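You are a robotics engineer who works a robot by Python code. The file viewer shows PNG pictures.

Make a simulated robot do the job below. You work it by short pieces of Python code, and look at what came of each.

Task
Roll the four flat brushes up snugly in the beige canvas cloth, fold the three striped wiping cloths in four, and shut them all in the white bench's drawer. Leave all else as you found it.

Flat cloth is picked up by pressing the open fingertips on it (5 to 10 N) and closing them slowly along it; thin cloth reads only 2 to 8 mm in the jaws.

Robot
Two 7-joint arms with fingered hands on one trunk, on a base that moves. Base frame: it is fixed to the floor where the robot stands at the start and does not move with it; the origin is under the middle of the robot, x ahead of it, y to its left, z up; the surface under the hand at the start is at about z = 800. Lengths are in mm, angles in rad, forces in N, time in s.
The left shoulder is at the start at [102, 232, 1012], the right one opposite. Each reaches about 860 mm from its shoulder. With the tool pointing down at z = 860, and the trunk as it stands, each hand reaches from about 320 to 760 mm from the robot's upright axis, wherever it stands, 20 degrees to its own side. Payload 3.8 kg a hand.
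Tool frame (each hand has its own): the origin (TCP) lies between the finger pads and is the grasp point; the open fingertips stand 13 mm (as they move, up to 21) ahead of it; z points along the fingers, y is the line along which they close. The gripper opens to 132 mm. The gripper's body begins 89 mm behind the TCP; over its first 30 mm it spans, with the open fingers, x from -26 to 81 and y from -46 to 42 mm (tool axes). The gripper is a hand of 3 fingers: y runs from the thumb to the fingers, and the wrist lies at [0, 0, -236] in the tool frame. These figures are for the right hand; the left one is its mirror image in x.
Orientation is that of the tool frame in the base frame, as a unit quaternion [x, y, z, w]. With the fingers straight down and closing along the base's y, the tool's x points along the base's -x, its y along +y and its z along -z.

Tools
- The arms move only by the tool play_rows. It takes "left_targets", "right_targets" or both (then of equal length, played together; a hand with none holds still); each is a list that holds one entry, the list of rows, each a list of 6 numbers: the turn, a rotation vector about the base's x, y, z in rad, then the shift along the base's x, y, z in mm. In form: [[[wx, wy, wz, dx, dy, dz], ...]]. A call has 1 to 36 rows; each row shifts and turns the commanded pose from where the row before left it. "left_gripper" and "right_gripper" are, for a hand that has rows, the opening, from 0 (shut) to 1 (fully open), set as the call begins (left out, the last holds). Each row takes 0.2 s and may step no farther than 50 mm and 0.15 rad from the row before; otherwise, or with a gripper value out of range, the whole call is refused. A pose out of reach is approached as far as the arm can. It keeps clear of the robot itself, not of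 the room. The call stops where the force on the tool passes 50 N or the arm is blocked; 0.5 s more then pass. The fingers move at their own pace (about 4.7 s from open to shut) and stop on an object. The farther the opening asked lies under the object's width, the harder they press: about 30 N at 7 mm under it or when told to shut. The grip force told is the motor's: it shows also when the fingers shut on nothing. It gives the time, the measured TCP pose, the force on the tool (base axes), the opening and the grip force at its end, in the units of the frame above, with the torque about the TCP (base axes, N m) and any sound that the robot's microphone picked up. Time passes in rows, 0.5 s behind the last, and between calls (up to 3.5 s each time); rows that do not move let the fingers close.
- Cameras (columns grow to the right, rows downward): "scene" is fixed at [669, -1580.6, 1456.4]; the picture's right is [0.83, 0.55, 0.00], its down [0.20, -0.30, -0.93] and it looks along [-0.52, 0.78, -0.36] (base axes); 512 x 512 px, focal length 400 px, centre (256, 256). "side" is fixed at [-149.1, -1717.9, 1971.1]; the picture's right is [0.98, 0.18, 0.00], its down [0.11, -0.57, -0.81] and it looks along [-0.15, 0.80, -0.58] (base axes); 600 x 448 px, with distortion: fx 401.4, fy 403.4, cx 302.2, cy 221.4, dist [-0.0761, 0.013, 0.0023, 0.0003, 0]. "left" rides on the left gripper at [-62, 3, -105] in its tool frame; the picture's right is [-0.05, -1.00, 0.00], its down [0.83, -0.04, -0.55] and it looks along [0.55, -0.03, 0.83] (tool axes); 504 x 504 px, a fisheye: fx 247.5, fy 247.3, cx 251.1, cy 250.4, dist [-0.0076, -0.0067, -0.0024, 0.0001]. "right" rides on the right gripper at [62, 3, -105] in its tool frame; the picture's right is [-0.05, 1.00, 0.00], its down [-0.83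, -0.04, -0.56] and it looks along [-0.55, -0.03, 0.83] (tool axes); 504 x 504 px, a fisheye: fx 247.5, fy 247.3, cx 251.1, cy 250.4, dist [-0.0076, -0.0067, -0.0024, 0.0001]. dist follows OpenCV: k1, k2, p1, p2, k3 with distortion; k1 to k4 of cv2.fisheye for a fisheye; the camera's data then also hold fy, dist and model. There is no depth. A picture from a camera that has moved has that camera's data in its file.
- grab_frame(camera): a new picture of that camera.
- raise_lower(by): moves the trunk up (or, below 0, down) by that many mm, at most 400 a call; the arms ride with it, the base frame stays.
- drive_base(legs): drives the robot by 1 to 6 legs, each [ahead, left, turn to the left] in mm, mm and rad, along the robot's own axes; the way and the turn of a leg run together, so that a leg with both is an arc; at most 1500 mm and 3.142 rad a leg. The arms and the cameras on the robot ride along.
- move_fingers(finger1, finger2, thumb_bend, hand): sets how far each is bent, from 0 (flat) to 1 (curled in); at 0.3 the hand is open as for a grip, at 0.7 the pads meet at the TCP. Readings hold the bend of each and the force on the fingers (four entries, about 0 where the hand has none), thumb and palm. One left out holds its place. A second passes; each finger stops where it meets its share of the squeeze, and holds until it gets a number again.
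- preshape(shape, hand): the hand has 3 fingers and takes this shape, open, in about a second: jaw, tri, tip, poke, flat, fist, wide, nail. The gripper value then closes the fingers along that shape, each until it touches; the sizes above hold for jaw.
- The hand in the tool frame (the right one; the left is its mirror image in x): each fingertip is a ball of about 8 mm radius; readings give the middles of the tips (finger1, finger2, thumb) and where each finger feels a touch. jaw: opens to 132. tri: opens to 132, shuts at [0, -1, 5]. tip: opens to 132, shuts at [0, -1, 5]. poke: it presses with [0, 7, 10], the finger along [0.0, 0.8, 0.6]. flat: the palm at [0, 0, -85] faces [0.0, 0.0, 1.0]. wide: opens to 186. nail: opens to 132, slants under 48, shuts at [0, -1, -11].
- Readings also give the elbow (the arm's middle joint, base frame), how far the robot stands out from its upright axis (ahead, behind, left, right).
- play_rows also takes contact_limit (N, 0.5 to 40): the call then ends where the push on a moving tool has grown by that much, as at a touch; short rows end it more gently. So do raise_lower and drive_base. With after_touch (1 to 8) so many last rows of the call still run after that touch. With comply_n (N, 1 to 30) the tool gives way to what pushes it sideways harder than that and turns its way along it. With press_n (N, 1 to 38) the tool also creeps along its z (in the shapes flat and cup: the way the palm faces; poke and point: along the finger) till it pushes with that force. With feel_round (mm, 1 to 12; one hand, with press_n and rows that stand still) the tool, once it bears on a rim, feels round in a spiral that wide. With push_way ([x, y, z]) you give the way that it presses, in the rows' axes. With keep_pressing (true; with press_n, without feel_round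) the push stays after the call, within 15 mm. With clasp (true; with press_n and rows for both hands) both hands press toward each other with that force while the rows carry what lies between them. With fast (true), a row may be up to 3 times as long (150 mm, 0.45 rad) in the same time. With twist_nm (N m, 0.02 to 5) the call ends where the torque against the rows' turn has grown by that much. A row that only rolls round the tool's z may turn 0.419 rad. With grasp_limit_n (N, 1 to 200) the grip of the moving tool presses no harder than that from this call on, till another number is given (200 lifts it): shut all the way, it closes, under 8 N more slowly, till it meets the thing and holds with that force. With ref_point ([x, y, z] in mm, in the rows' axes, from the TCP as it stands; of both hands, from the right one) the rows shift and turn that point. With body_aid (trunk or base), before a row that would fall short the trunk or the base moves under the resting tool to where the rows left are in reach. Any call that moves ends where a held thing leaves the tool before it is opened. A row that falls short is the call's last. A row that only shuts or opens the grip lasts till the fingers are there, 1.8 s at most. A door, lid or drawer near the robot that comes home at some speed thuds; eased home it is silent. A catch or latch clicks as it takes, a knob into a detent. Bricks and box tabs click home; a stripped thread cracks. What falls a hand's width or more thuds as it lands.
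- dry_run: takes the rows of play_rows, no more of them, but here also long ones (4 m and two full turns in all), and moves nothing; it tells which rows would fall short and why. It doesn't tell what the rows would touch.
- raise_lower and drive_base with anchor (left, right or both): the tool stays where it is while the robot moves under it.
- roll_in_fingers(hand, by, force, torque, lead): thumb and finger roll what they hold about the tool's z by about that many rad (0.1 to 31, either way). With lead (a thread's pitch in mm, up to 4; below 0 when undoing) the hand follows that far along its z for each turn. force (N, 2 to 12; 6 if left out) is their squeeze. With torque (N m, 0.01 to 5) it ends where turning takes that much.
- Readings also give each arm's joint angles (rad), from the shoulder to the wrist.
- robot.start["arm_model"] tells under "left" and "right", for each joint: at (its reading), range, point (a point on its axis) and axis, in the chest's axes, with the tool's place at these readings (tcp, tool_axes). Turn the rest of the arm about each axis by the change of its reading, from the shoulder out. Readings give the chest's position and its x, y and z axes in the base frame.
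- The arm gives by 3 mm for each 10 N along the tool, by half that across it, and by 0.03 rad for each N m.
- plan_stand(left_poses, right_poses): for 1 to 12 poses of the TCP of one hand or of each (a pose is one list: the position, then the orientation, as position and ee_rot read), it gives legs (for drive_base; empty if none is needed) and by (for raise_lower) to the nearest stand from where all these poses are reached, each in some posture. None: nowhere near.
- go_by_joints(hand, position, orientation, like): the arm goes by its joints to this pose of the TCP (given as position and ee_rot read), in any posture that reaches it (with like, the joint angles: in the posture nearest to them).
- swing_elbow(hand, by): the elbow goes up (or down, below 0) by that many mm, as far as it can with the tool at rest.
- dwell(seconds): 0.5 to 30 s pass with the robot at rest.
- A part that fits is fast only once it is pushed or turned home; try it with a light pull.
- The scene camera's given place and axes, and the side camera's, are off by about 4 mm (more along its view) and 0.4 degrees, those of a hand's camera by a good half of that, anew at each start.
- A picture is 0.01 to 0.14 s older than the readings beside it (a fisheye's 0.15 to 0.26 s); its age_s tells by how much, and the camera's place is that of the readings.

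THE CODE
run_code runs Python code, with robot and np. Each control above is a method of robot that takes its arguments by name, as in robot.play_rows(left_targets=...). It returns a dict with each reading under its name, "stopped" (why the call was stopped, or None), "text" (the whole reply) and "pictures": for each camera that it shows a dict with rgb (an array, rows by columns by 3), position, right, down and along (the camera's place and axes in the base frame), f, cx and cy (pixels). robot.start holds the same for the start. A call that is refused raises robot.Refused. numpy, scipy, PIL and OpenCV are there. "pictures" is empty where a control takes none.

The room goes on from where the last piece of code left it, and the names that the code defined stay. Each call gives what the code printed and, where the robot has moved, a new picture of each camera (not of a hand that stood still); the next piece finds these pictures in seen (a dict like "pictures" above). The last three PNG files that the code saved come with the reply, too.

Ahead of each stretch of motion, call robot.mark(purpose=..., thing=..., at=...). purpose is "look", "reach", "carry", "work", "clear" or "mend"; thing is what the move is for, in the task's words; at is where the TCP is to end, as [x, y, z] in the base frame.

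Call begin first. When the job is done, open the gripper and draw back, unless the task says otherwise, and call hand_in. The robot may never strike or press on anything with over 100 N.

Request:
begin()

```text
The code runs in /workdir/runs/start0.
clock: 0.0
left_position: [421.8, 116.9, 964.5]
left_ee_rot: [-0.005, 1.0, -0.001, 0.001]
left_force: [0.0, 0.0, 0.0]
left_wrist_torque: [0.0, 0.0, 0.0]
left_opening: 131.9
left_grasp_force: 0.1
left_shape: jaw
left_bend: [0.3, 0.3, 0.3]
left_finger forces: [0.0, 0.1, 0.1, 0.0, 0.1, 0.0]
left_fingertips: [[-11.5, 73.4, 4.7], [12.5, 73.7, 5.4], [-0.1, -74.3, 4.4]]
left_joint angles: [2.459, 1.189, -1.279, 1.988, -1.073, 1.717, -0.162]
left_elbow: [344.9, 400.9, 1143.0]
right_position: [372.4, -237.6, 1028.5]
right_ee_rot: [0.002, 1.0, 0.001, 0.004]
right_force: [0.0, 0.0, 0.0]
right_wrist_torque: [0.0, 0.0, 0.0]
right_opening: 131.9
right_grasp_force: 0.1
right_shape: jaw
right_bend: [0.3, 0.3, 0.3]
right_finger forces: [0.0, 0.0, 0.1, 0.0, 0.0, 0.0]
right_fingertips: [[12.5, 75.0, 4.4], [-11.9, 73.8, 4.5], [0.3, -74.9, 3.8]]
right_joint angles: [0.346, 2.349, 0.82, 1.929, 2.405, -1.677, -0.656]
right_elbow: [174.9, -458.0, 1209.2]
trunk travel left (down, up): [-299.0, 182.0]
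robot x, y, heading: [-0.1, -5.0, -0.002]
stands out: [510.0, 290.0, 460.0, 540.0]
chest position: [55.3, 0.1, 1001.1]
chest axes: [[0.8428, 0.0, -0.5382], [0.0, 1.0, 0.0], [0.5382, 0.0, 0.8428]]
at 0 s; pictures: scene, right, left, side
```

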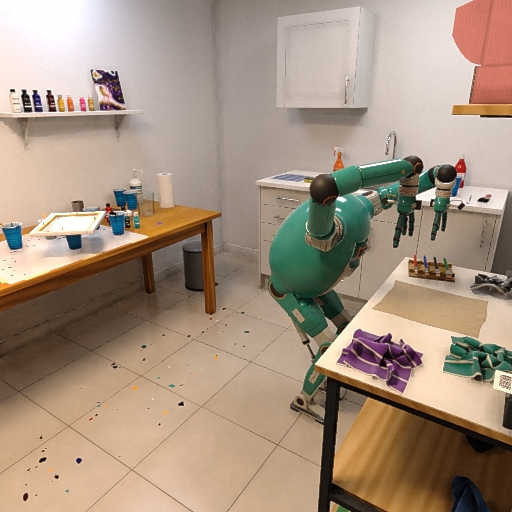

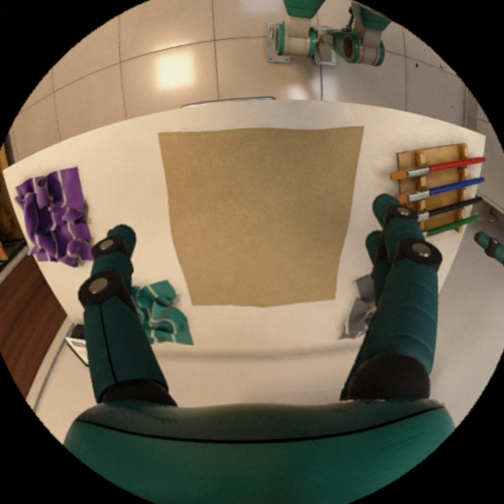

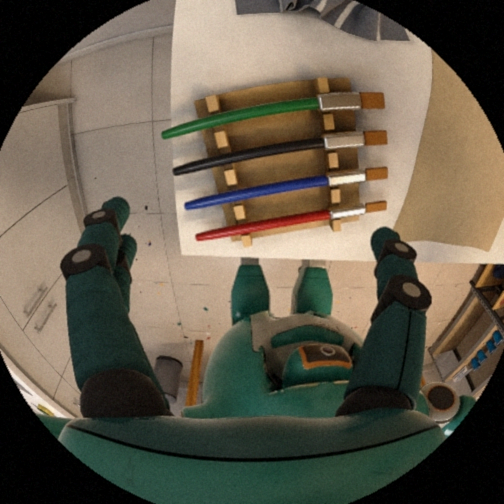

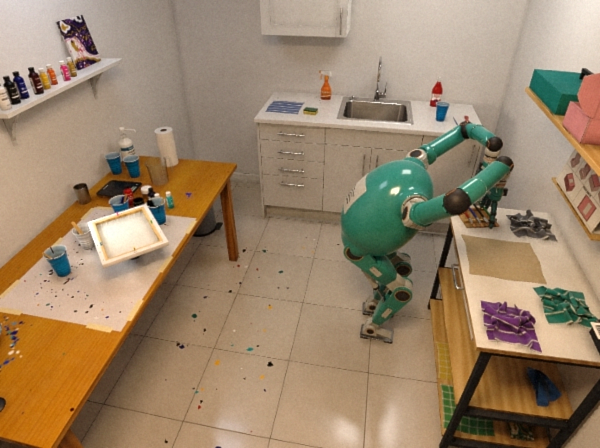

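```python
import numpy as np, cv2, json
from PIL import Image
print(robot.start.keys())
for k,v in robot.start['pictures'].items():
    print(k, {a:(b if a!='rgb' else b.shape) for a,b in v.items()})
print(robot.start['arm_model'])
def save(im,name,scale=2,box=None):
    a=im['rgb'] if isinstance(im,dict) else im
    a=np.asarray(a).astype(np.uint8)
    if box: a=a[box[1]:box[3],box[0]:box[2]]
    a=cv2.resize(a,None,fx=scale,fy=scale,interpolation=cv2.INTER_CUBIC)
    Image.fromarray(a).save(name)
P=robot.start['pictures']
save(P['scene'],'a.png',4,(290,130,512,512))
save(P['side'],'b.png',4,(400,150,600,448))
save(P['right'],'c.png',2)
```

```text
dict_keys(['stopped', 'text', 'clock', 'left_position', 'left_ee_rot', 'left_force', 'left_wrist_torque', 'left_opening', 'left_grasp_force', 'left_shape', 'left_bend', 'left_finger forces', 'left_fingertips', 'left_joint angles', 'left_elbow', 'right_position', 'right_ee_rot', 'right_force', 'right_wrist_torque', 'right_opening', 'right_grasp_force', 'right_shape', 'right_bend', 'right_finger forces', 'right_fingertips', 'right_joint angles', 'right_elbow', 'trunk travel left (down, up)', 'robot x, y, heading', 'stands out', 'chest position', 'chest axes', 'pictures', 'arm_model'])
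scene {'position': array([  669. , -1580.6,  1456.4]), 'right': array([0.8332, 0.5529, 0.    ]), 'down': array([ 0.1984, -0.299 , -0.9334]), 'along': array([-0.5161,  0.7777, -0.3589]), 'f': 399.9, 'cx': 256.0, 'cy': 256.0, 'age_s': 0.115, 'rgb': (512, 512, 3)}
right {'position': array([ 309.1, -234.1, 1132. ]), 'right': array([0.0547, 0.9985, 0.0028]), 'down': array([ 0.8253, -0.0468,  0.5628]), 'along': array([ 0.5621, -0.0285, -0.8266]), 'f': 247.5, 'cx': 251.1, 'cy': 250.4, 'fy': 247.3, 'dist': array([-0.0076, -0.0067, -0.0024,  0.0001]), 'model': 'fisheye', 'age_s': 0.211, 'rgb': (504, 504, 3)}
left {'position': array([ 483.3,  121.6, 1069.8]), 'right': array([ 0.0618, -0.9981,  0.0011]), 'down': array([-0.8315, -0.0509,  0.5532]), 'along': array([-0.5521, -0.0351, -0.8331]), 'f': 247.5, 'cx': 251.1, 'cy': 250.4, 'fy': 247.3, 'dist': array([-0.0076, -0.0067, -0.0024,  0.0001]), 'model': 'fisheye', 'age_s': 0.204, 'rgb': (504, 504, 3)}
side {'position': array([ -149.1, -1717.9,  1971.1]), 'right': array([0.9828, 0.1845, 0.    ]), 'down': array([ 0.1075, -0.5725, -0.8128]), 'along': array([-0.1499,  0.7989, -0.5825]), 'f': 401.4, 'cx': 302.2, 'cy': 221.4, 'fy': 403.4, 'dist': array([-0.0761,  0.013 ,  0.0023,  0.0003,  0.    ]), 'model': 'radial', 'age_s': 0.059, 'rgb': (448, 600, 3)}
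{'left': {'at': [2.45899, 1.18787, -1.27863, 1.98741, -1.07285, 1.7181, -0.16301], 'range': [[-1.15192, 2.96706], [-0.40143, 2.56563], [-2.56563, 2.56563], [0.03491, 2.51327], [-2.86234, 2.86234], [-2.00713, 2.00713], [-3.00197, 3.00197]], 'point': [[20.0, 173.9, 0.0], [32.9, 232.2, 34.6], [71.4, 289.9, 102.0], [168.5, 400.8, 275.5], [188.2, 314.5, 321.5], [200.9, 117.4, 365.4], [230.6, 117.3, 319.1]], 'axis': [[0.0, -0.9553, -0.2955], [-0.776, -0.1864, 0.6026], [-0.3981, -0.5964, -0.6971], [0.884, -0.0464, -0.4651], [-0.063, 0.9742, -0.2169], [0.8292, 0.172, 0.5319], [-0.5402, 0.0018, 0.8416]], 'slides': [False, False, False, False, False, False, False], 'tcp': [328.6, 117.0, 166.5], 'tool_axes': [[-0.8415, -0.01, -0.5401], [-0.0074, 1.0, -0.0069], [0.5402, -0.0018, -0.8416]]}, 'right': {'at': [0.34488, 2.34921, 0.81978, 1.92911, 2.40524, -1.67796, -0.65555], 'range': [[-1.15192, 2.96706], [-0.40143, 2.56563], [-2.56563, 2.56563], [0.03491, 2.51327], [-2.86234, 2.86234], [-2.00713, 2.00713], [-3.00197, 3.00197]], 'point': [[20.0, -173.9, 0.0], [26.9, -242.6, 1.1], [11.8, -312.2, 66.6], [-10.8, -457.9, 240.0], [32.2, -397.0, 306.3], [123.4, -237.8, 391.8], [153.4, -237.8, 345.7]], 'axis': [[0.0, -0.9553, 0.2955], [-0.9411, -0.0999, -0.3229], [-0.1556, -0.7201, 0.6762], [-0.8928, 0.3955, 0.2158], [0.4505, 0.7864, 0.4226], [0.6632, -0.6117, 0.4313], [0.546, 0.0013, -0.8378]], 'slides': [False, False, False, False, False, False, False], 'tcp': [252.4, -237.6, 193.8], 'tool_axes': [[-0.8378, 0.0027, -0.546], [0.0016, 1.0, 0.0025], [0.546, 0.0013, -0.8378]]}}
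at 0 s; pictures: a.png, b.png, c.png
```

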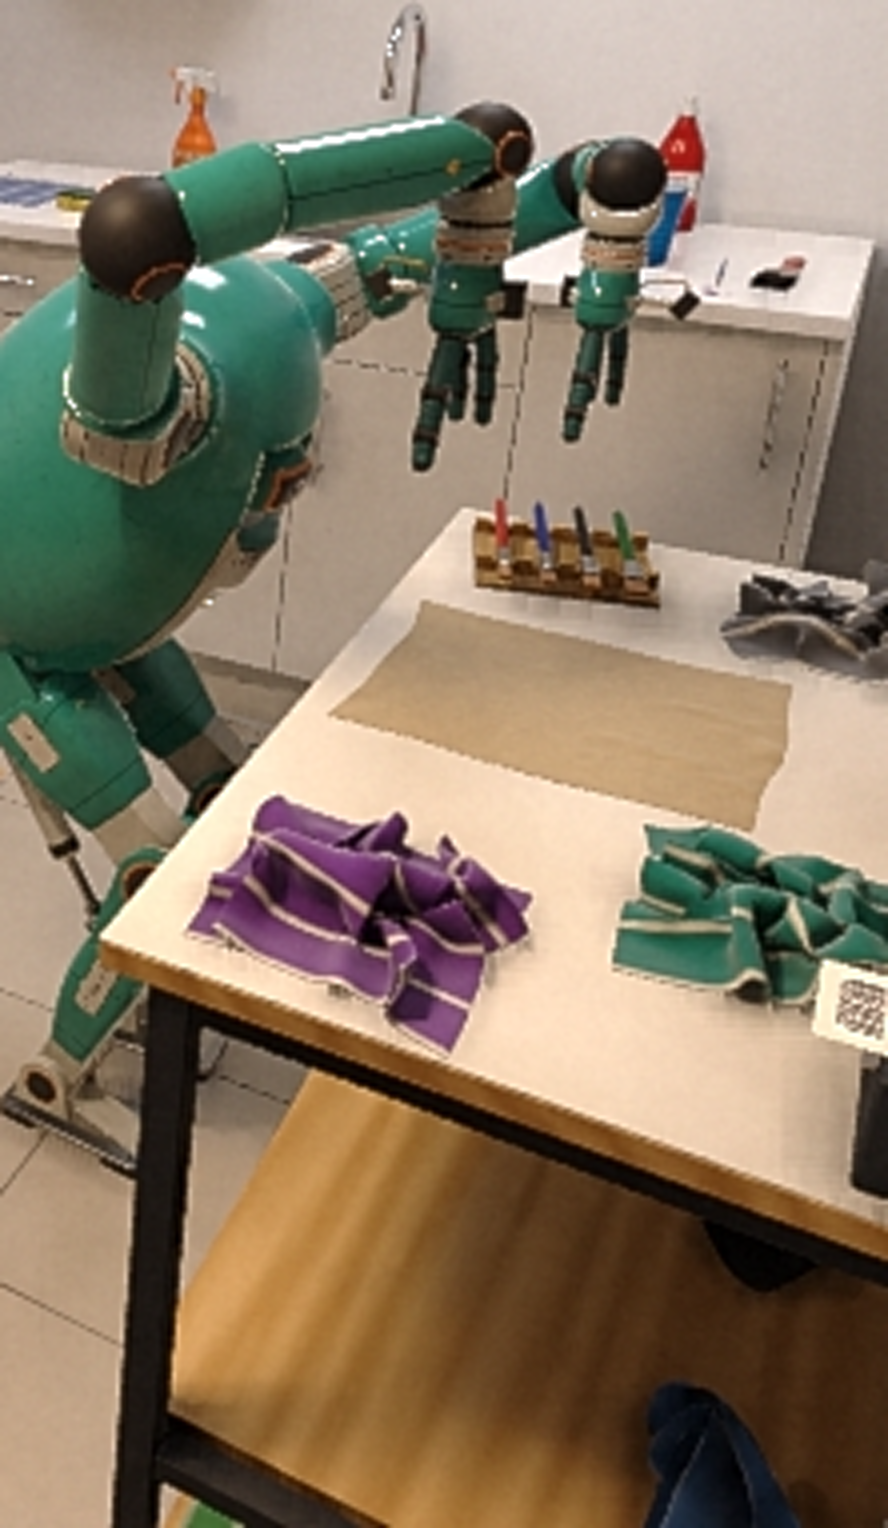

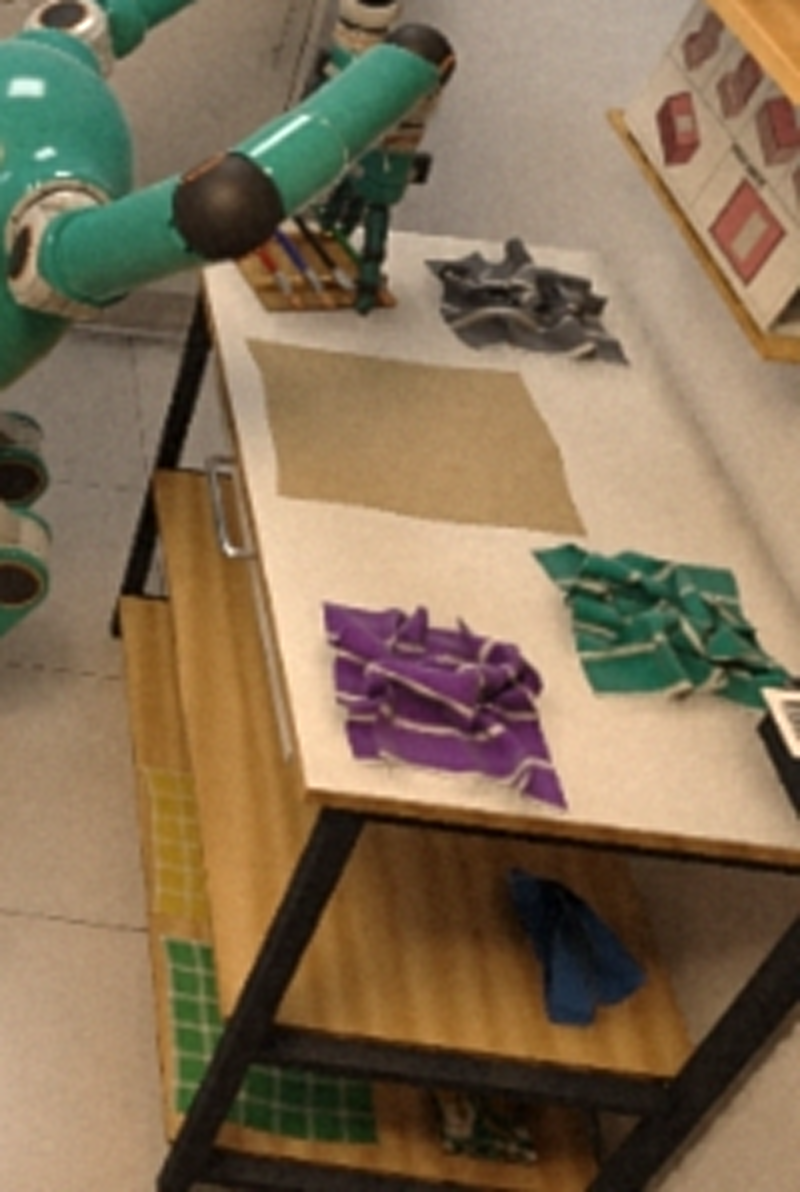

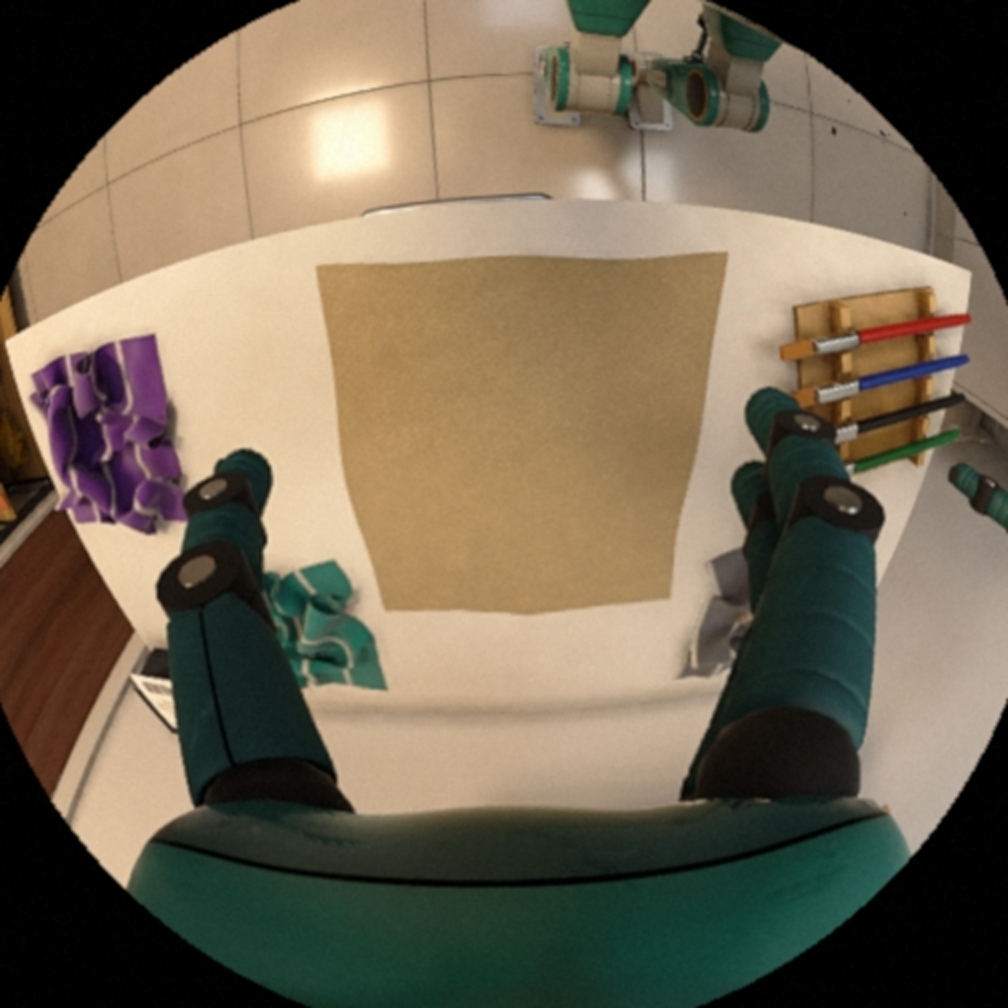

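```python
from scipy.spatial.transform import Rotation as Rot
def camR(c): return np.array([c['right'],c['down'],c['along']],float)
def proj(c,Pw):
    Pw=np.asarray(Pw,float); sh=Pw.shape[:-1]
    X=(Pw.reshape(-1,3)-c['position'])@camR(c).T
    fx=c['f'];fy=c.get('fy',fx); m=c.get('model')
    if m=='fisheye':
        r=np.hypot(X[:,0],X[:,1]); th=np.arctan2(r,X[:,2]); k=c['dist']
        td=th*(1+k[0]*th**2+k[1]*th**4+k[2]*th**6+k[3]*th**8)
        u=X[:,0]/np.maximum(r,1e-9)*td; v=X[:,1]/np.maximum(r,1e-9)*td
        bad=th>1.5
    else:
        u=X[:,0]/X[:,2]; v=X[:,1]/X[:,2]; bad=X[:,2]<=0
        if m=='radial':
            k1,k2,p1,p2,k3=c['dist']; r2=u*u+v*v
            d=1+k1*r2+k2*r2*r2+k3*r2**3
            u,v=u*d+2*p1*u*v+p2*(r2+2*u*u), v*d+p1*(r2+2*v*v)+2*p2*u*v
    o=np.stack([fx*u+c['cx'],fy*v+c['cy']],-1); o[bad]=-1000
    return o.reshape(sh+(2,))
def ray(c,px):
    fx=c['f'];fy=c.get('fy',fx); m=c.get('model')
    u=(px[0]-c['cx'])/fx; v=(px[1]-c['cy'])/fy
    if m=='fisheye':
        td=np.hypot(u,v); th=td; k=c['dist']
        for _ in range(20): th=td/(1+k[0]*th**2+k[1]*th**4+k[2]*th**6+k[3]*th**8)
        d=np.array([u/max(td,1e-9)*np.sin(th),v/max(td,1e-9)*np.sin(th),np.cos(th)])
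    elif m=='radial':
        K=np.array([[fx,0,c['cx']],[0,fy,c['cy']],[0,0,1]])
        q=cv2.undistortPoints(np.array([[px]],float),K,np.array(c['dist'],float))[0,0]
        d=np.array([q[0],q[1],1])
    else: d=np.array([u,v,1])
    d=camR(c).T@d
    return d/np.linalg.norm(d)
def onz(c,px,z=800):
    d=ray(c,px); return c['position']+d*(z-c['position'][2])/d[2]
def tri(*obs):
    A=np.zeros((3,3));b=np.zeros(3)
    for c,px in obs:
        d=ray(c,px);M=np.eye(3)-np.outer(d,d);A+=M;b+=M@c['position']
    p=np.linalg.solve(A,b)
    res=[np.linalg.norm(np.cross(p-c['position'],ray(c,px))) for c,px in obs]
    return p.round(1),np.round(res,1)
def ortho(c,z=800,xr=(200,950),yr=(-850,300),s=1.0,grid=50,name=None):
    # image: up = +x, left = +y
    xs=np.arange(xr[1],xr[0],-1/s); ys=np.arange(yr[1],yr[0],-1/s)
    Y,X=np.meshgrid(ys,xs)
    uv=proj(c,np.stack([X,Y,np.full_like(X,z)],-1)).astype(np.float32)
    im=cv2.remap(np.asarray(c['rgb']).astype(np.uint8),uv[...,0],uv[...,1],cv2.INTER_CUBIC)
    im=np.ascontiguousarray(im)
    if grid:
        ov=im.copy()
        for x in range(int(np.ceil(xr[0]/grid)*grid),int(xr[1])+1,grid):
            r=int(round((xr[1]-x)*s)); cv2.line(ov,(0,r),(im.shape[1],r),(0,255,255),1)
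        for y in range(int(np.ceil(yr[0]/grid)*grid),int(yr[1])+1,grid):
            q=int(round((yr[1]-y)*s)); cv2.line(ov,(q,0),(q,im.shape[0]),(0,255,255),1)
        im=cv2.addWeighted(im,0.75,ov,0.25,0)
        for x in range(int(np.ceil(xr[0]/grid)*grid),int(xr[1])+1,grid):
            r=int(round((xr[1]-x)*s)); cv2.putText(im,str(x),(2,r-2),0,0.4,(255,0,0),1,cv2.LINE_AA)
        for y in range(int(np.ceil(yr[0]/grid)*grid),int(yr[1])+1,grid):
            q=int(round((yr[1]-y)*s)); cv2.putText(im,str(y),(q+1,12),0,0.38,(255,0,0),1,cv2.LINE_AA)
    if name: Image.fromarray(im).save(name)
    return im
S0={k:dict(v) for k,v in P.items()}
ortho(P['right'],name='a.png');ortho(P['side'],name='b.png');ortho(P['scene'],name='c.png')
# canvas corners
print(tri((P['right'],(158.5,133)),(P['scene'],(290+331/4,130+714/4)),(P['side'],(400+279/4,150+494/4))))
print(tri((P['right'],(363.5,126)),(P['scene'],(290+424/4,130+601/4)),(P['side'],(400+248/4,150+339/4))))
print(tri((P['right'],(335,299)),(P['scene'],(290+792/4,130+686/4)),(P['side'],(400+521/4,150+373/4))))
print(tri((P['right'],(192.5,305)),(P['scene'],(290+754/4,130+829/4)),(P['side'],(400+586/4,150+535/4))))
```

```text
(array([ 331.5, -357.4,  802.5]), array([3.9, 2.1, 5.5]))
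(array([333.5, -78.4, 800.9]), array([3.1, 0.9, 3.6]))
(array([653. , -86.8, 804. ]), array([3.2, 1.8, 4.6]))
(array([ 650.2, -364.8,  805.1]), array([3.3, 4.4, 6.7]))
at 0 s; pictures: a.png, b.png, c.png
```

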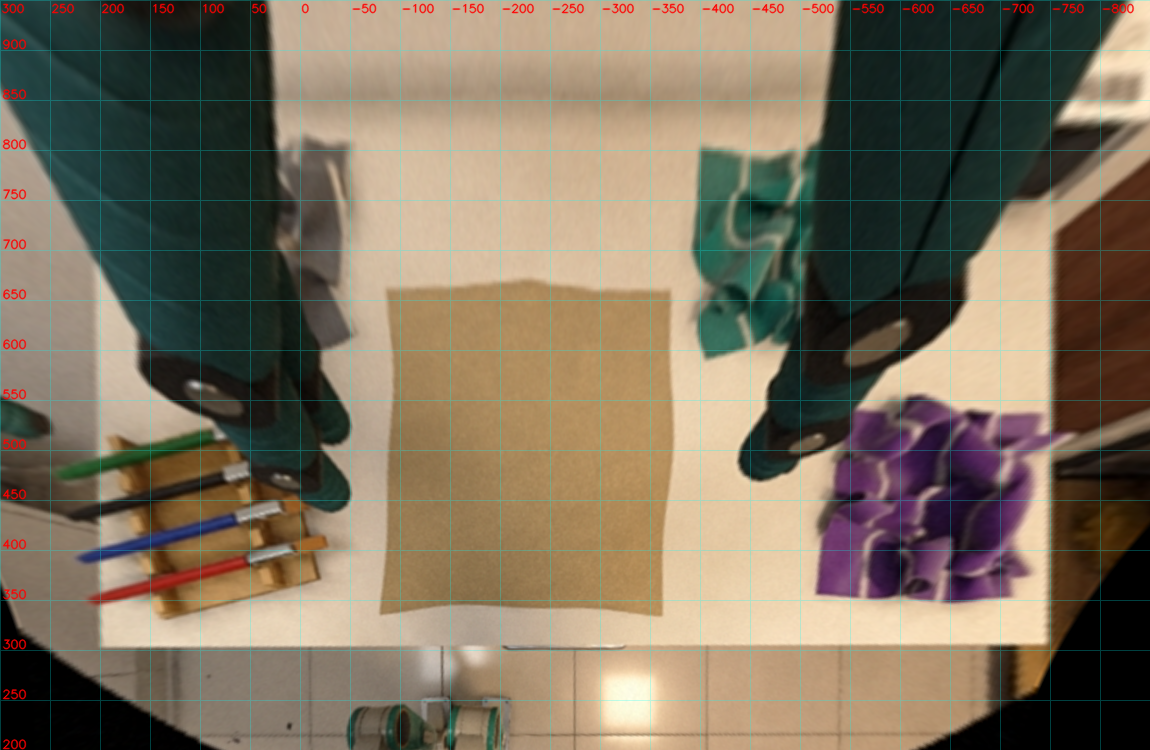

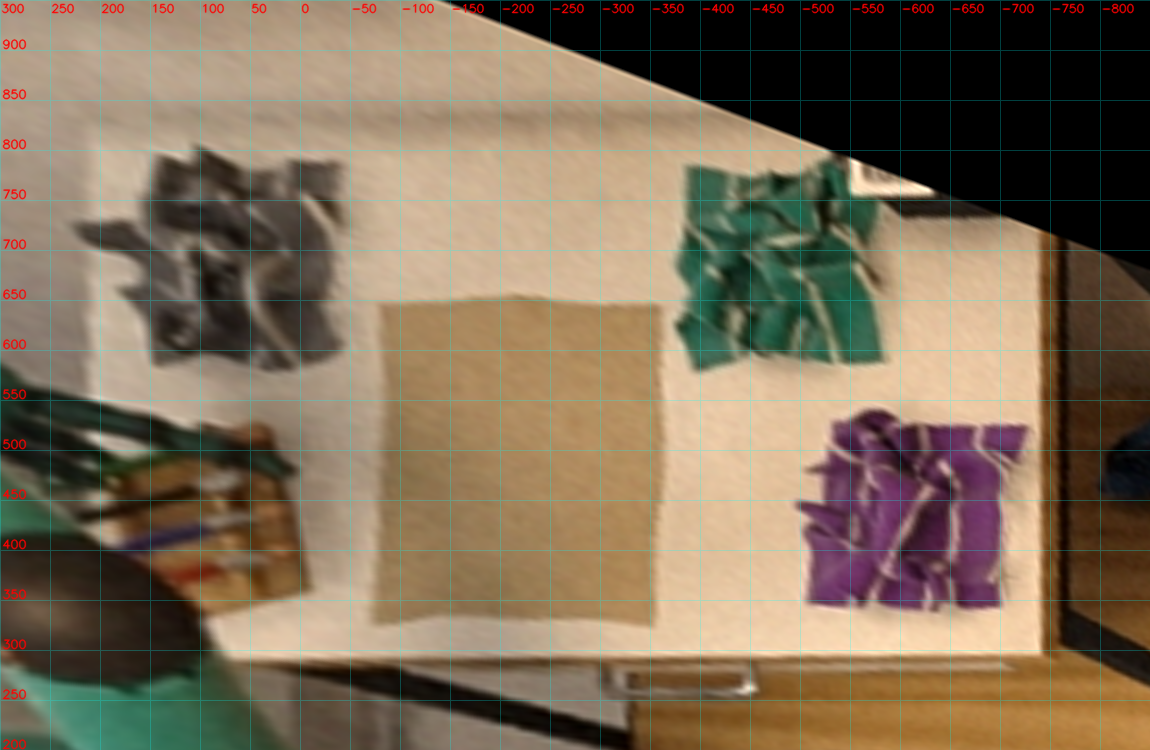

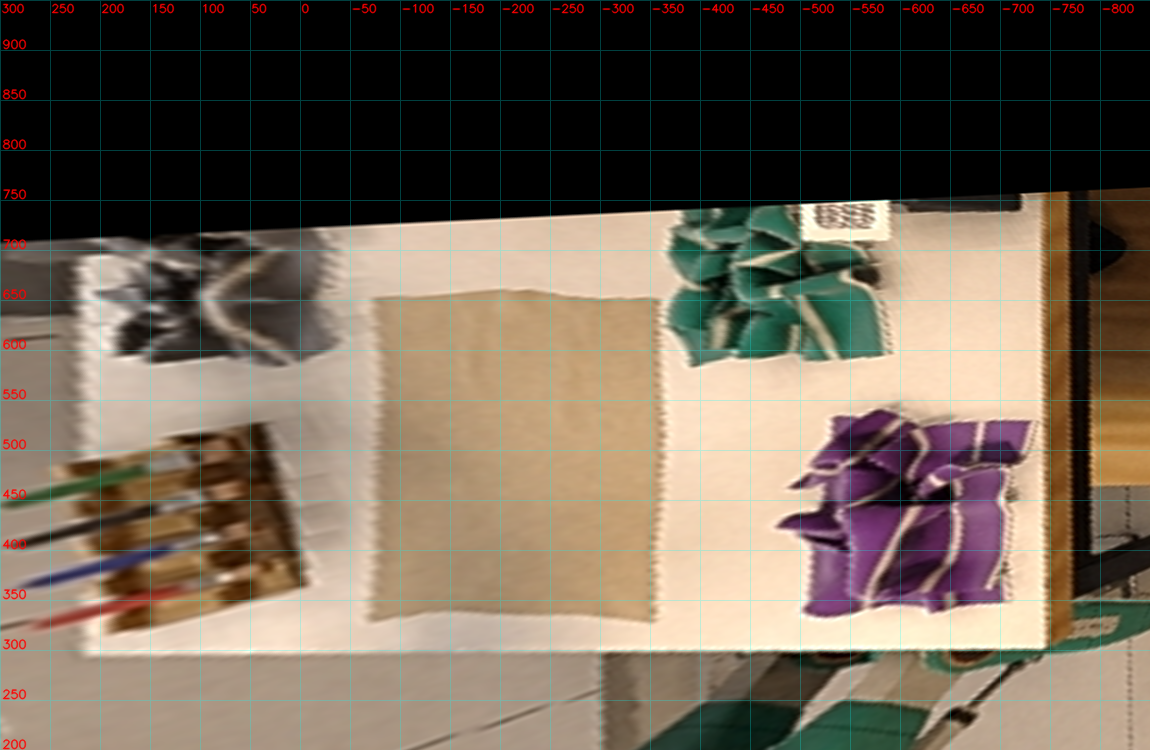

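```python
save(P['left'],'a.png',4,(140,0,440,280))
ortho(P['left'],z=825,xr=(300,600),yr=(-80,260),s=3,name='b.png')
save(P['side'],'c.png',8,(430,200,600,360))
```

```text
at 0 s; pictures: a.png, b.png, c.png
```

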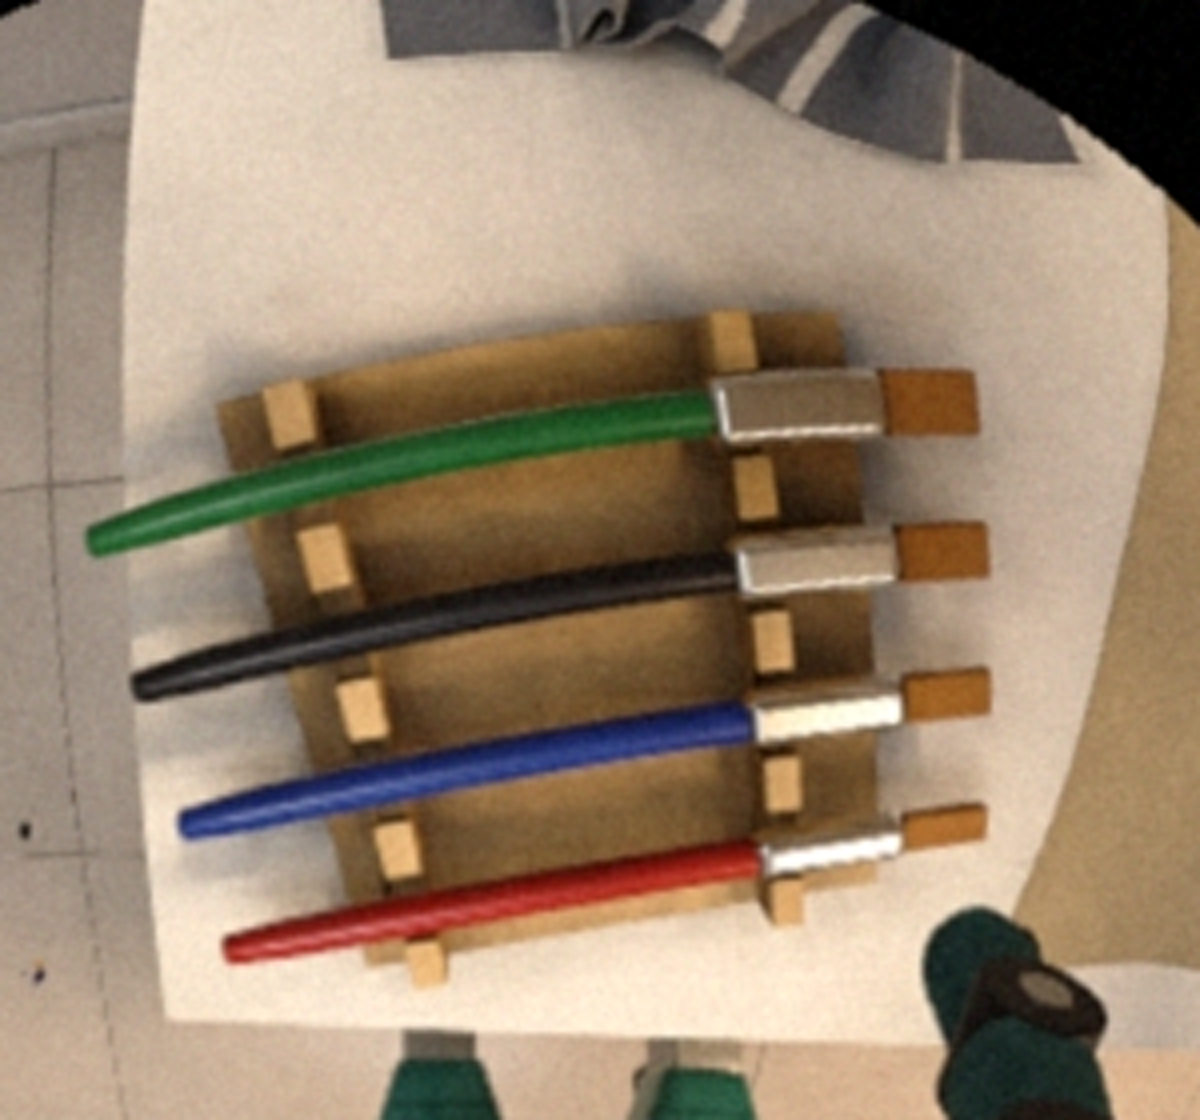

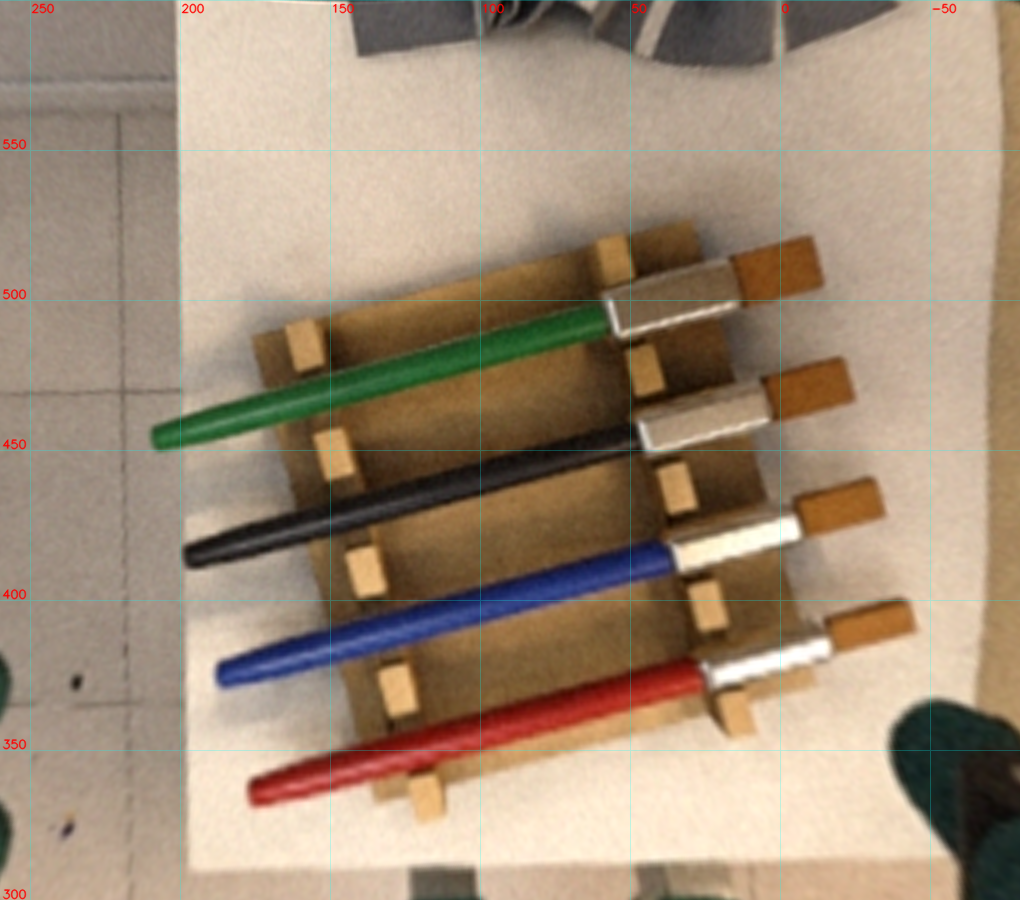

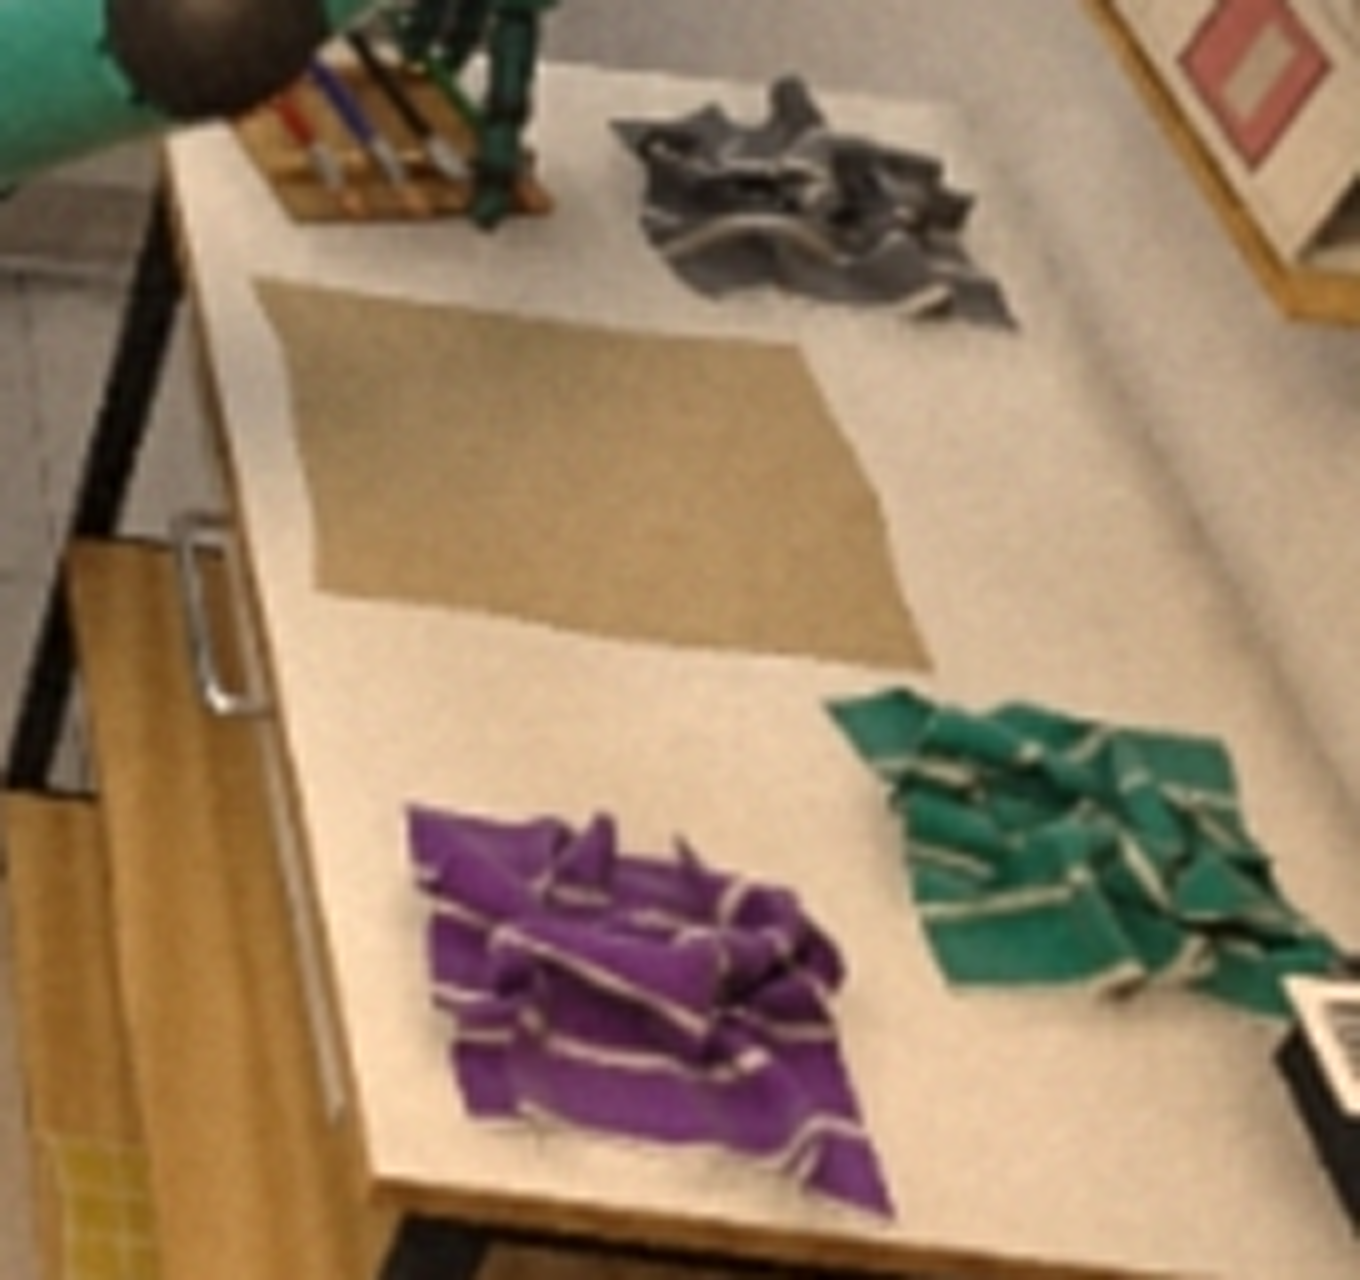

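```python
save(P['right'],'a.png',9,(380,135,500,245))
save(P['scene'],'b.png',14,(395,245,465,290))
save(P['side'],'c.png',12,(435,250,490,350))
```

```text
at 0 s; pictures: a.png, b.png, c.png
```

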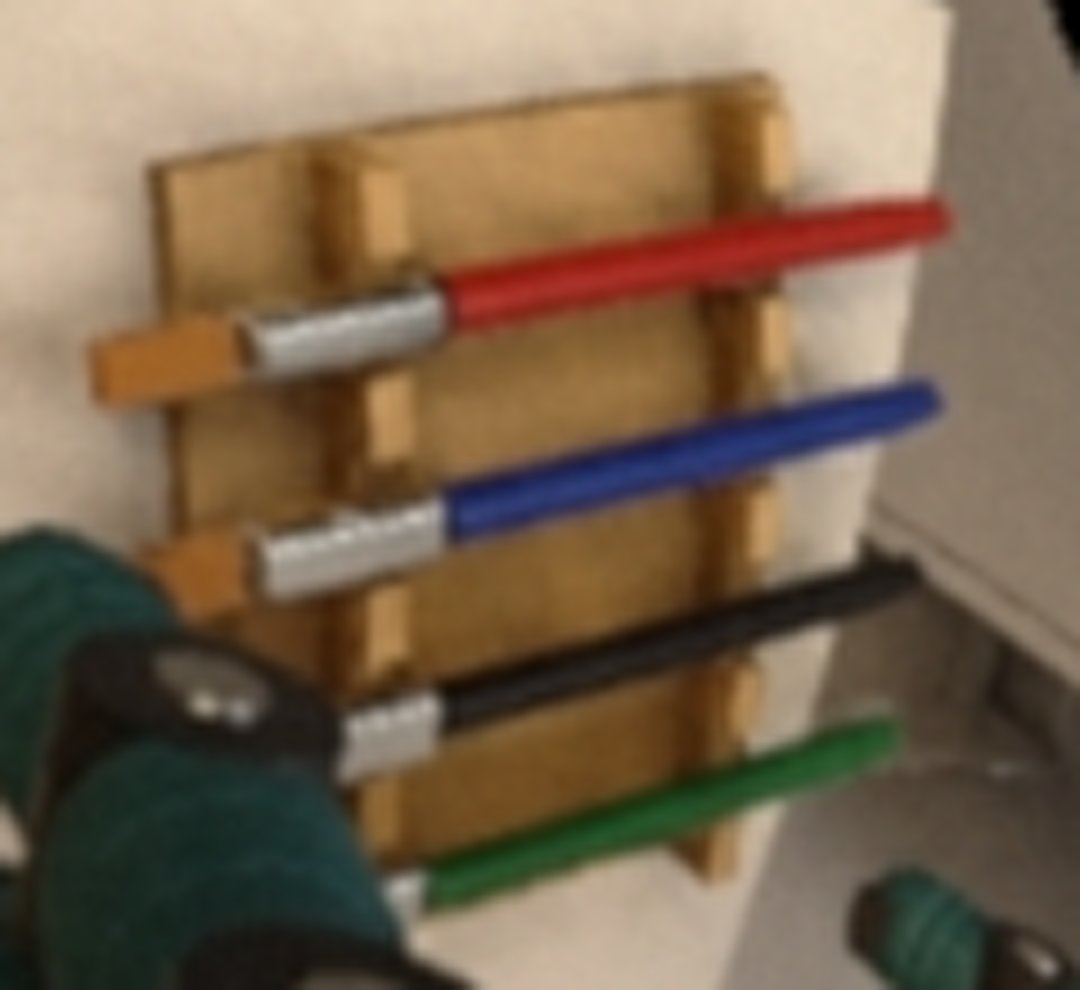

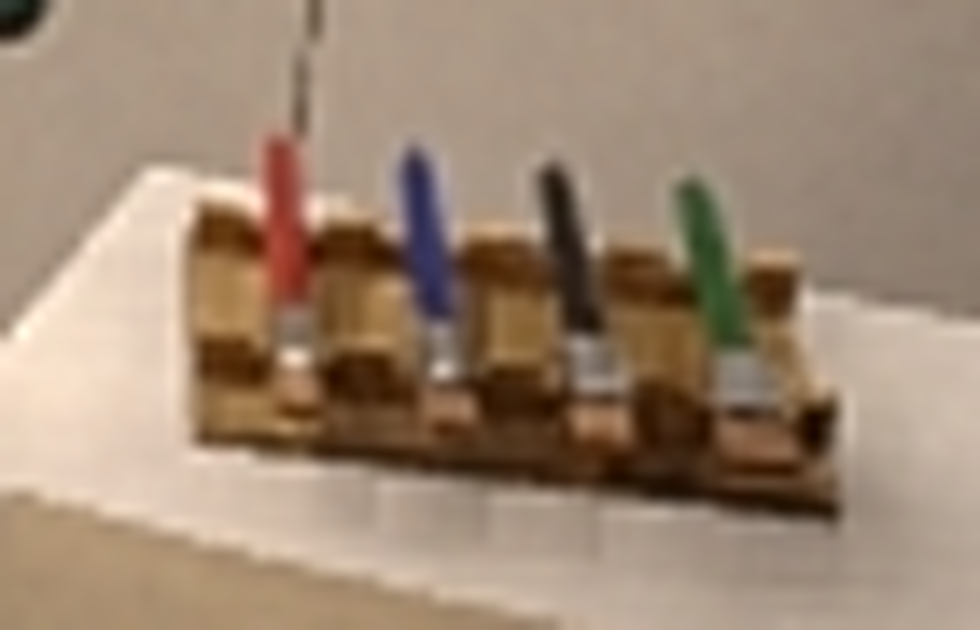

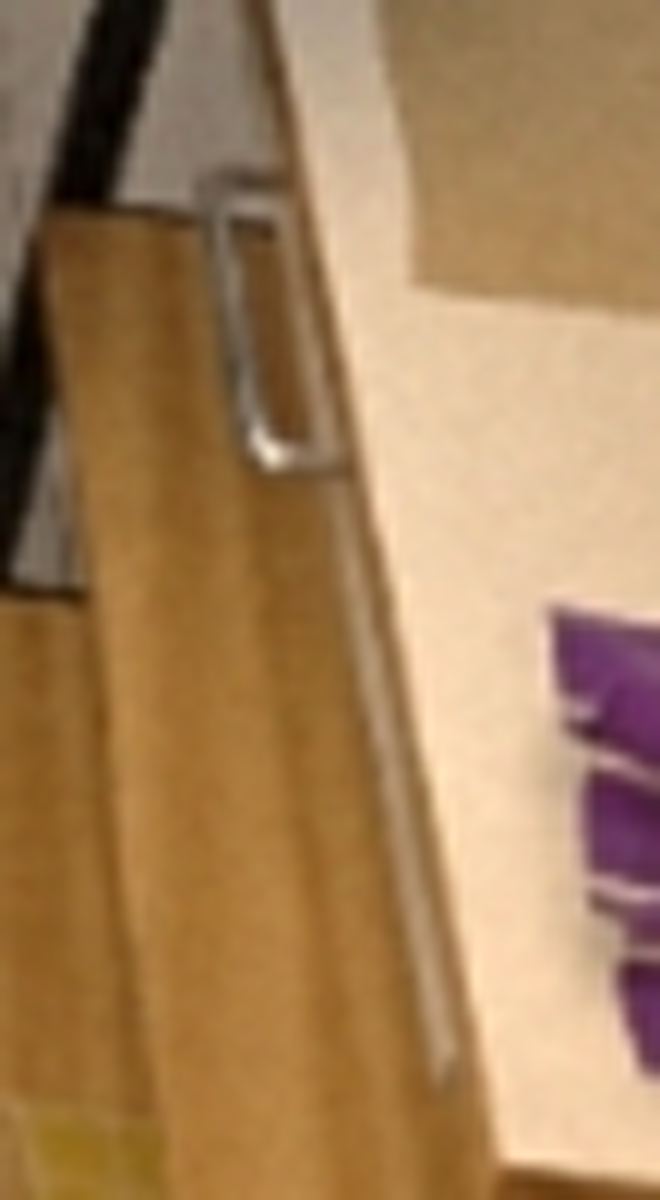

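```python
def px(U,V,s,ox=0,oy=0): return (U/s+ox,V/s+oy)
Lp=lambda U,V: px(U,V,4,140,0); Rp=lambda U,V: px(U,V,9,380,135); Cp=lambda U,V: px(U,V,14,395,245)
Cq=lambda U,V: px(U,V,4,290,130); Sq=lambda U,V: px(U,V,8,430,200); R2=lambda U,V: px(U,V,2)
obs={
 'red_end':dict(left=Lp(226,950),right=Rp(945,218),scene=Cp(283,143)),
 'blue_end':dict(left=Lp(182,825),right=Rp(937,398),scene=Cp(413,155)),
 'black_end':dict(left=Lp(135,687),right=Rp(915,575),scene=Cp(550,168)),
 'green_end':dict(left=Lp(90,541),right=Rp(897,735),scene=Cp(692,185)),
 'red_f':dict(left=Lp(760,859),right=Rp(447,303),scene=Cp(293,312)),
 'blue_f':dict(left=Lp(752,721),right=Rp(447,515),scene=Cp(438,325)),
 'black_f':dict(left=Lp(738,567),right=Rp(441,708),scene=Cp(585,340)),
 'green_f':dict(left=Lp(715,410),right=Rp(425,890),scene=Cp(735,355)),
 'red_tip':dict(left=Lp(986,820),right=Rp(93,376),scene=Cp(298,405)),
 'green_tip':dict(left=Lp(977,401),scene=Cp(760,462)),
 'benchNL':dict(left=Lp(166,1020),right=Rp(952,10),scene=Cp(148,168)),
 'benchNR':dict(right=R2(5,343),scene=Cq(101,938),side=Sq(372,1178)),
 'cNR':dict(right=R2(317,266),scene=Cq(331,714),side=Sq(314,591)),
 'cNL':dict(right=R2(728,252),scene=Cq(424,601),side=Sq(254,278),left=Lp(1000,962)),
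 'cFL':dict(right=R2(670,598),scene=Cq(792,686),side=Sq(802,346)),
 'cFR':dict(right=R2(385,610),scene=Cq(754,829),side=Sq(934,670)),
 'purNL':dict(right=R2(156,334),side=Sq(405,802)),
 'grnNL':dict(right=R2(333,559),side=Sq(824,703),scene=Cq(643,824)),
 'grnFL':dict(right=R2(387,689),side=Sq(1226,742)),
 'gryFR':dict(right=R2(677,677),side=Sq(1021,330)),
 'gryNL':dict(left=Lp(388,58),side=Sq(610,122)),
}
del obs['cNL']['left']
for k,o in obs.items(): print(k,tri(*[(P[c],p) for c,p in o.items()]))
from scipy.optimize import least_squares
def adj(c,p):
    c=dict(c); R=Rot.from_rotvec(p[:3]).as_matrix()
    for a in('right','down','along'): c[a]=R@c[a]
    c['position']=c['position']+p[3:6]; return c
cams=['left','right','scene','side']; keys=list(obs)
X0=np.array([tri(*[(P[c],p) for c,p in obs[k].items()])[0] for k in keys])
flat=['benchNL','benchNR','cNR','cNL','cFL','cFR']
def resid(v):
    cs={c:adj(P[c],v[6*i:6*i+6]) for i,c in enumerate(cams)}
    X=v[24:-1].reshape(-1,3); r=[]
    for k,x in zip(keys,X):
        for c,p in obs[k].items(): r+=list((proj(cs[c],x)-p)/0.5)
        if k in flat: r.append((x[2]-v[-1]-(1 if k[0]=='c' else 0))/0.5)
    for i,c in enumerate(cams):
        r+=list(v[6*i:6*i+3]/(0.004 if i<2 else 0.006))+list(v[6*i+3:6*i+6]/(2.5 if i<2 else 4))
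    return np.array(r)
sol=least_squares(resid,np.r_[np.zeros(24),X0.ravel(),800],loss='soft_l1')
ADJ={c:sol.x[6*i:6*i+6] for i,c in enumerate(cams)}
for c in cams: print(c,ADJ[c].round(4))
print('z',sol.x[-1],np.sqrt(np.mean(sol.fun**2)))
XX=dict(zip(keys,sol.x[24:-1].reshape(-1,3)))
for k in keys: print(k,XX[k].round(1))
Hp=lambda U,V: px(U,V,12,435,250)
cs={c:adj(P[c],ADJ[c]) for c in cams}
print('handle',tri((cs['side'],Hp(262,458)),(cs['right'],R2(365,213))),tri((cs['side'],Hp(208,185)),(cs['right'],R2(548,196))))
```

```text
red_end (array([343.8, 172.7, 830.7]), array([4.6, 3.3, 1.5]))
blue_end (array([381. , 183.1, 830.5]), array([3.9, 3.4, 0.7]))
black_end (array([419.6, 193.2, 830.5]), array([4.3, 4.6, 0.4]))
green_end (array([457.8, 204.6, 829.8]), array([4. , 3.5, 0.5]))
red_f (array([380.4,  27.7, 831.6]), array([2.7, 1.8, 1. ]))
blue_f (array([418.5,  37.7, 832.1]), array([2. , 1.7, 0.3]))
black_f (array([456.6,  48. , 832.2]), array([0.8, 1. , 0.3]))
green_f (array([494.8,  58.3, 832.5]), array([1.1, 1.6, 0.7]))
red_tip (array([399. , -42.3, 830.5]), array([2.2, 2.6, 0.6]))
green_tip (array([512.6, -10.4, 830.1]), array([0.1, 0.1]))
benchNL (array([300.1, 200.2, 804. ]), array([5.3, 4.6, 1.5]))
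benchNR (array([ 303.7, -743.5,  798.7]), array([6.2, 1.1, 7. ]))
cNR (array([ 330.9, -357.6,  801.5]), array([4.5, 2.6, 6.7]))
cNL (array([333.1, -77.1, 800.1]), array([3.4, 1.1, 4. ]))
cFL (array([653. , -86.8, 804. ]), array([3.2, 1.8, 4.6]))
cFR (array([ 650.5, -365. ,  805.2]), array([3. , 4. , 6.1]))
purNL (array([ 352.1, -509.3,  802.8]), array([5.1, 5.1]))
grnNL (array([ 582.6, -401.2,  805.1]), array([3.3, 4.7, 2. ]))
grnFL (array([ 785. , -395.2,  807.6]), array([3., 3.]))
gryFR (array([783.1, -56.6, 812.6]), array([2.1, 2.1]))
gryNL (array([589.1, 142.6, 799.6]), array([1.9, 1.9]))
left [-2.2000e-03 -2.2000e-03 -7.1000e-03  5.4710e-01 -5.5350e-01 -5.3513e+00]
right [ 0.0000e+00  3.0000e-03 -3.0000e-04 -2.1608e+00  7.2840e-01  2.6831e+00]
scene [-3.000e-04  4.000e-03 -1.600e-03 -3.634e-01  1.611e-01  3.257e-01]
side [-9.0000e-04 -3.3000e-03  1.6000e-03  5.2373e+00 -5.7380e-01  8.0740e-01]
z 803.5046553199701 0.5329630219018464
red_end [343.8 173.3 831. ]
blue_end [381.4 183.2 831.1]
black_end [419.5 193.  831.8]
green_end [457.1 202.8 832.2]
red_f [380.2  29.9 831.4]
blue_f [418.4  39.6 831.9]
black_f [456.8  49.5 832.4]
green_f [494.4  59.6 832.7]
red_tip [398.6 -39.5 828.5]
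green_tip [512.2  -8.8 830.2]
benchNL [300.1 201.6 803.6]
benchNR [ 304.9 -746.4  803.3]
cNR [ 331.8 -359.1  804.4]
cNL [333.2 -78.9 804.4]
cFL [655.  -85.6 804.5]
cFR [ 652.9 -366.6  804.8]
purNL [ 354.  -511.1  804.6]
grnNL [ 584.  -402.7  806.3]
grnFL [ 790.1 -395.9  807.1]
gryFR [792.1 -51.1 808.2]
gryNL [589.7 139.9 801.4]
handle (array([ 300.6, -348.4,  702.6]), array([1.8, 1.8])) (array([ 298.8, -194.1,  700.9]), array([0.9, 0.9]))
at 0 s; pictures: none, as the robot has not moved
```

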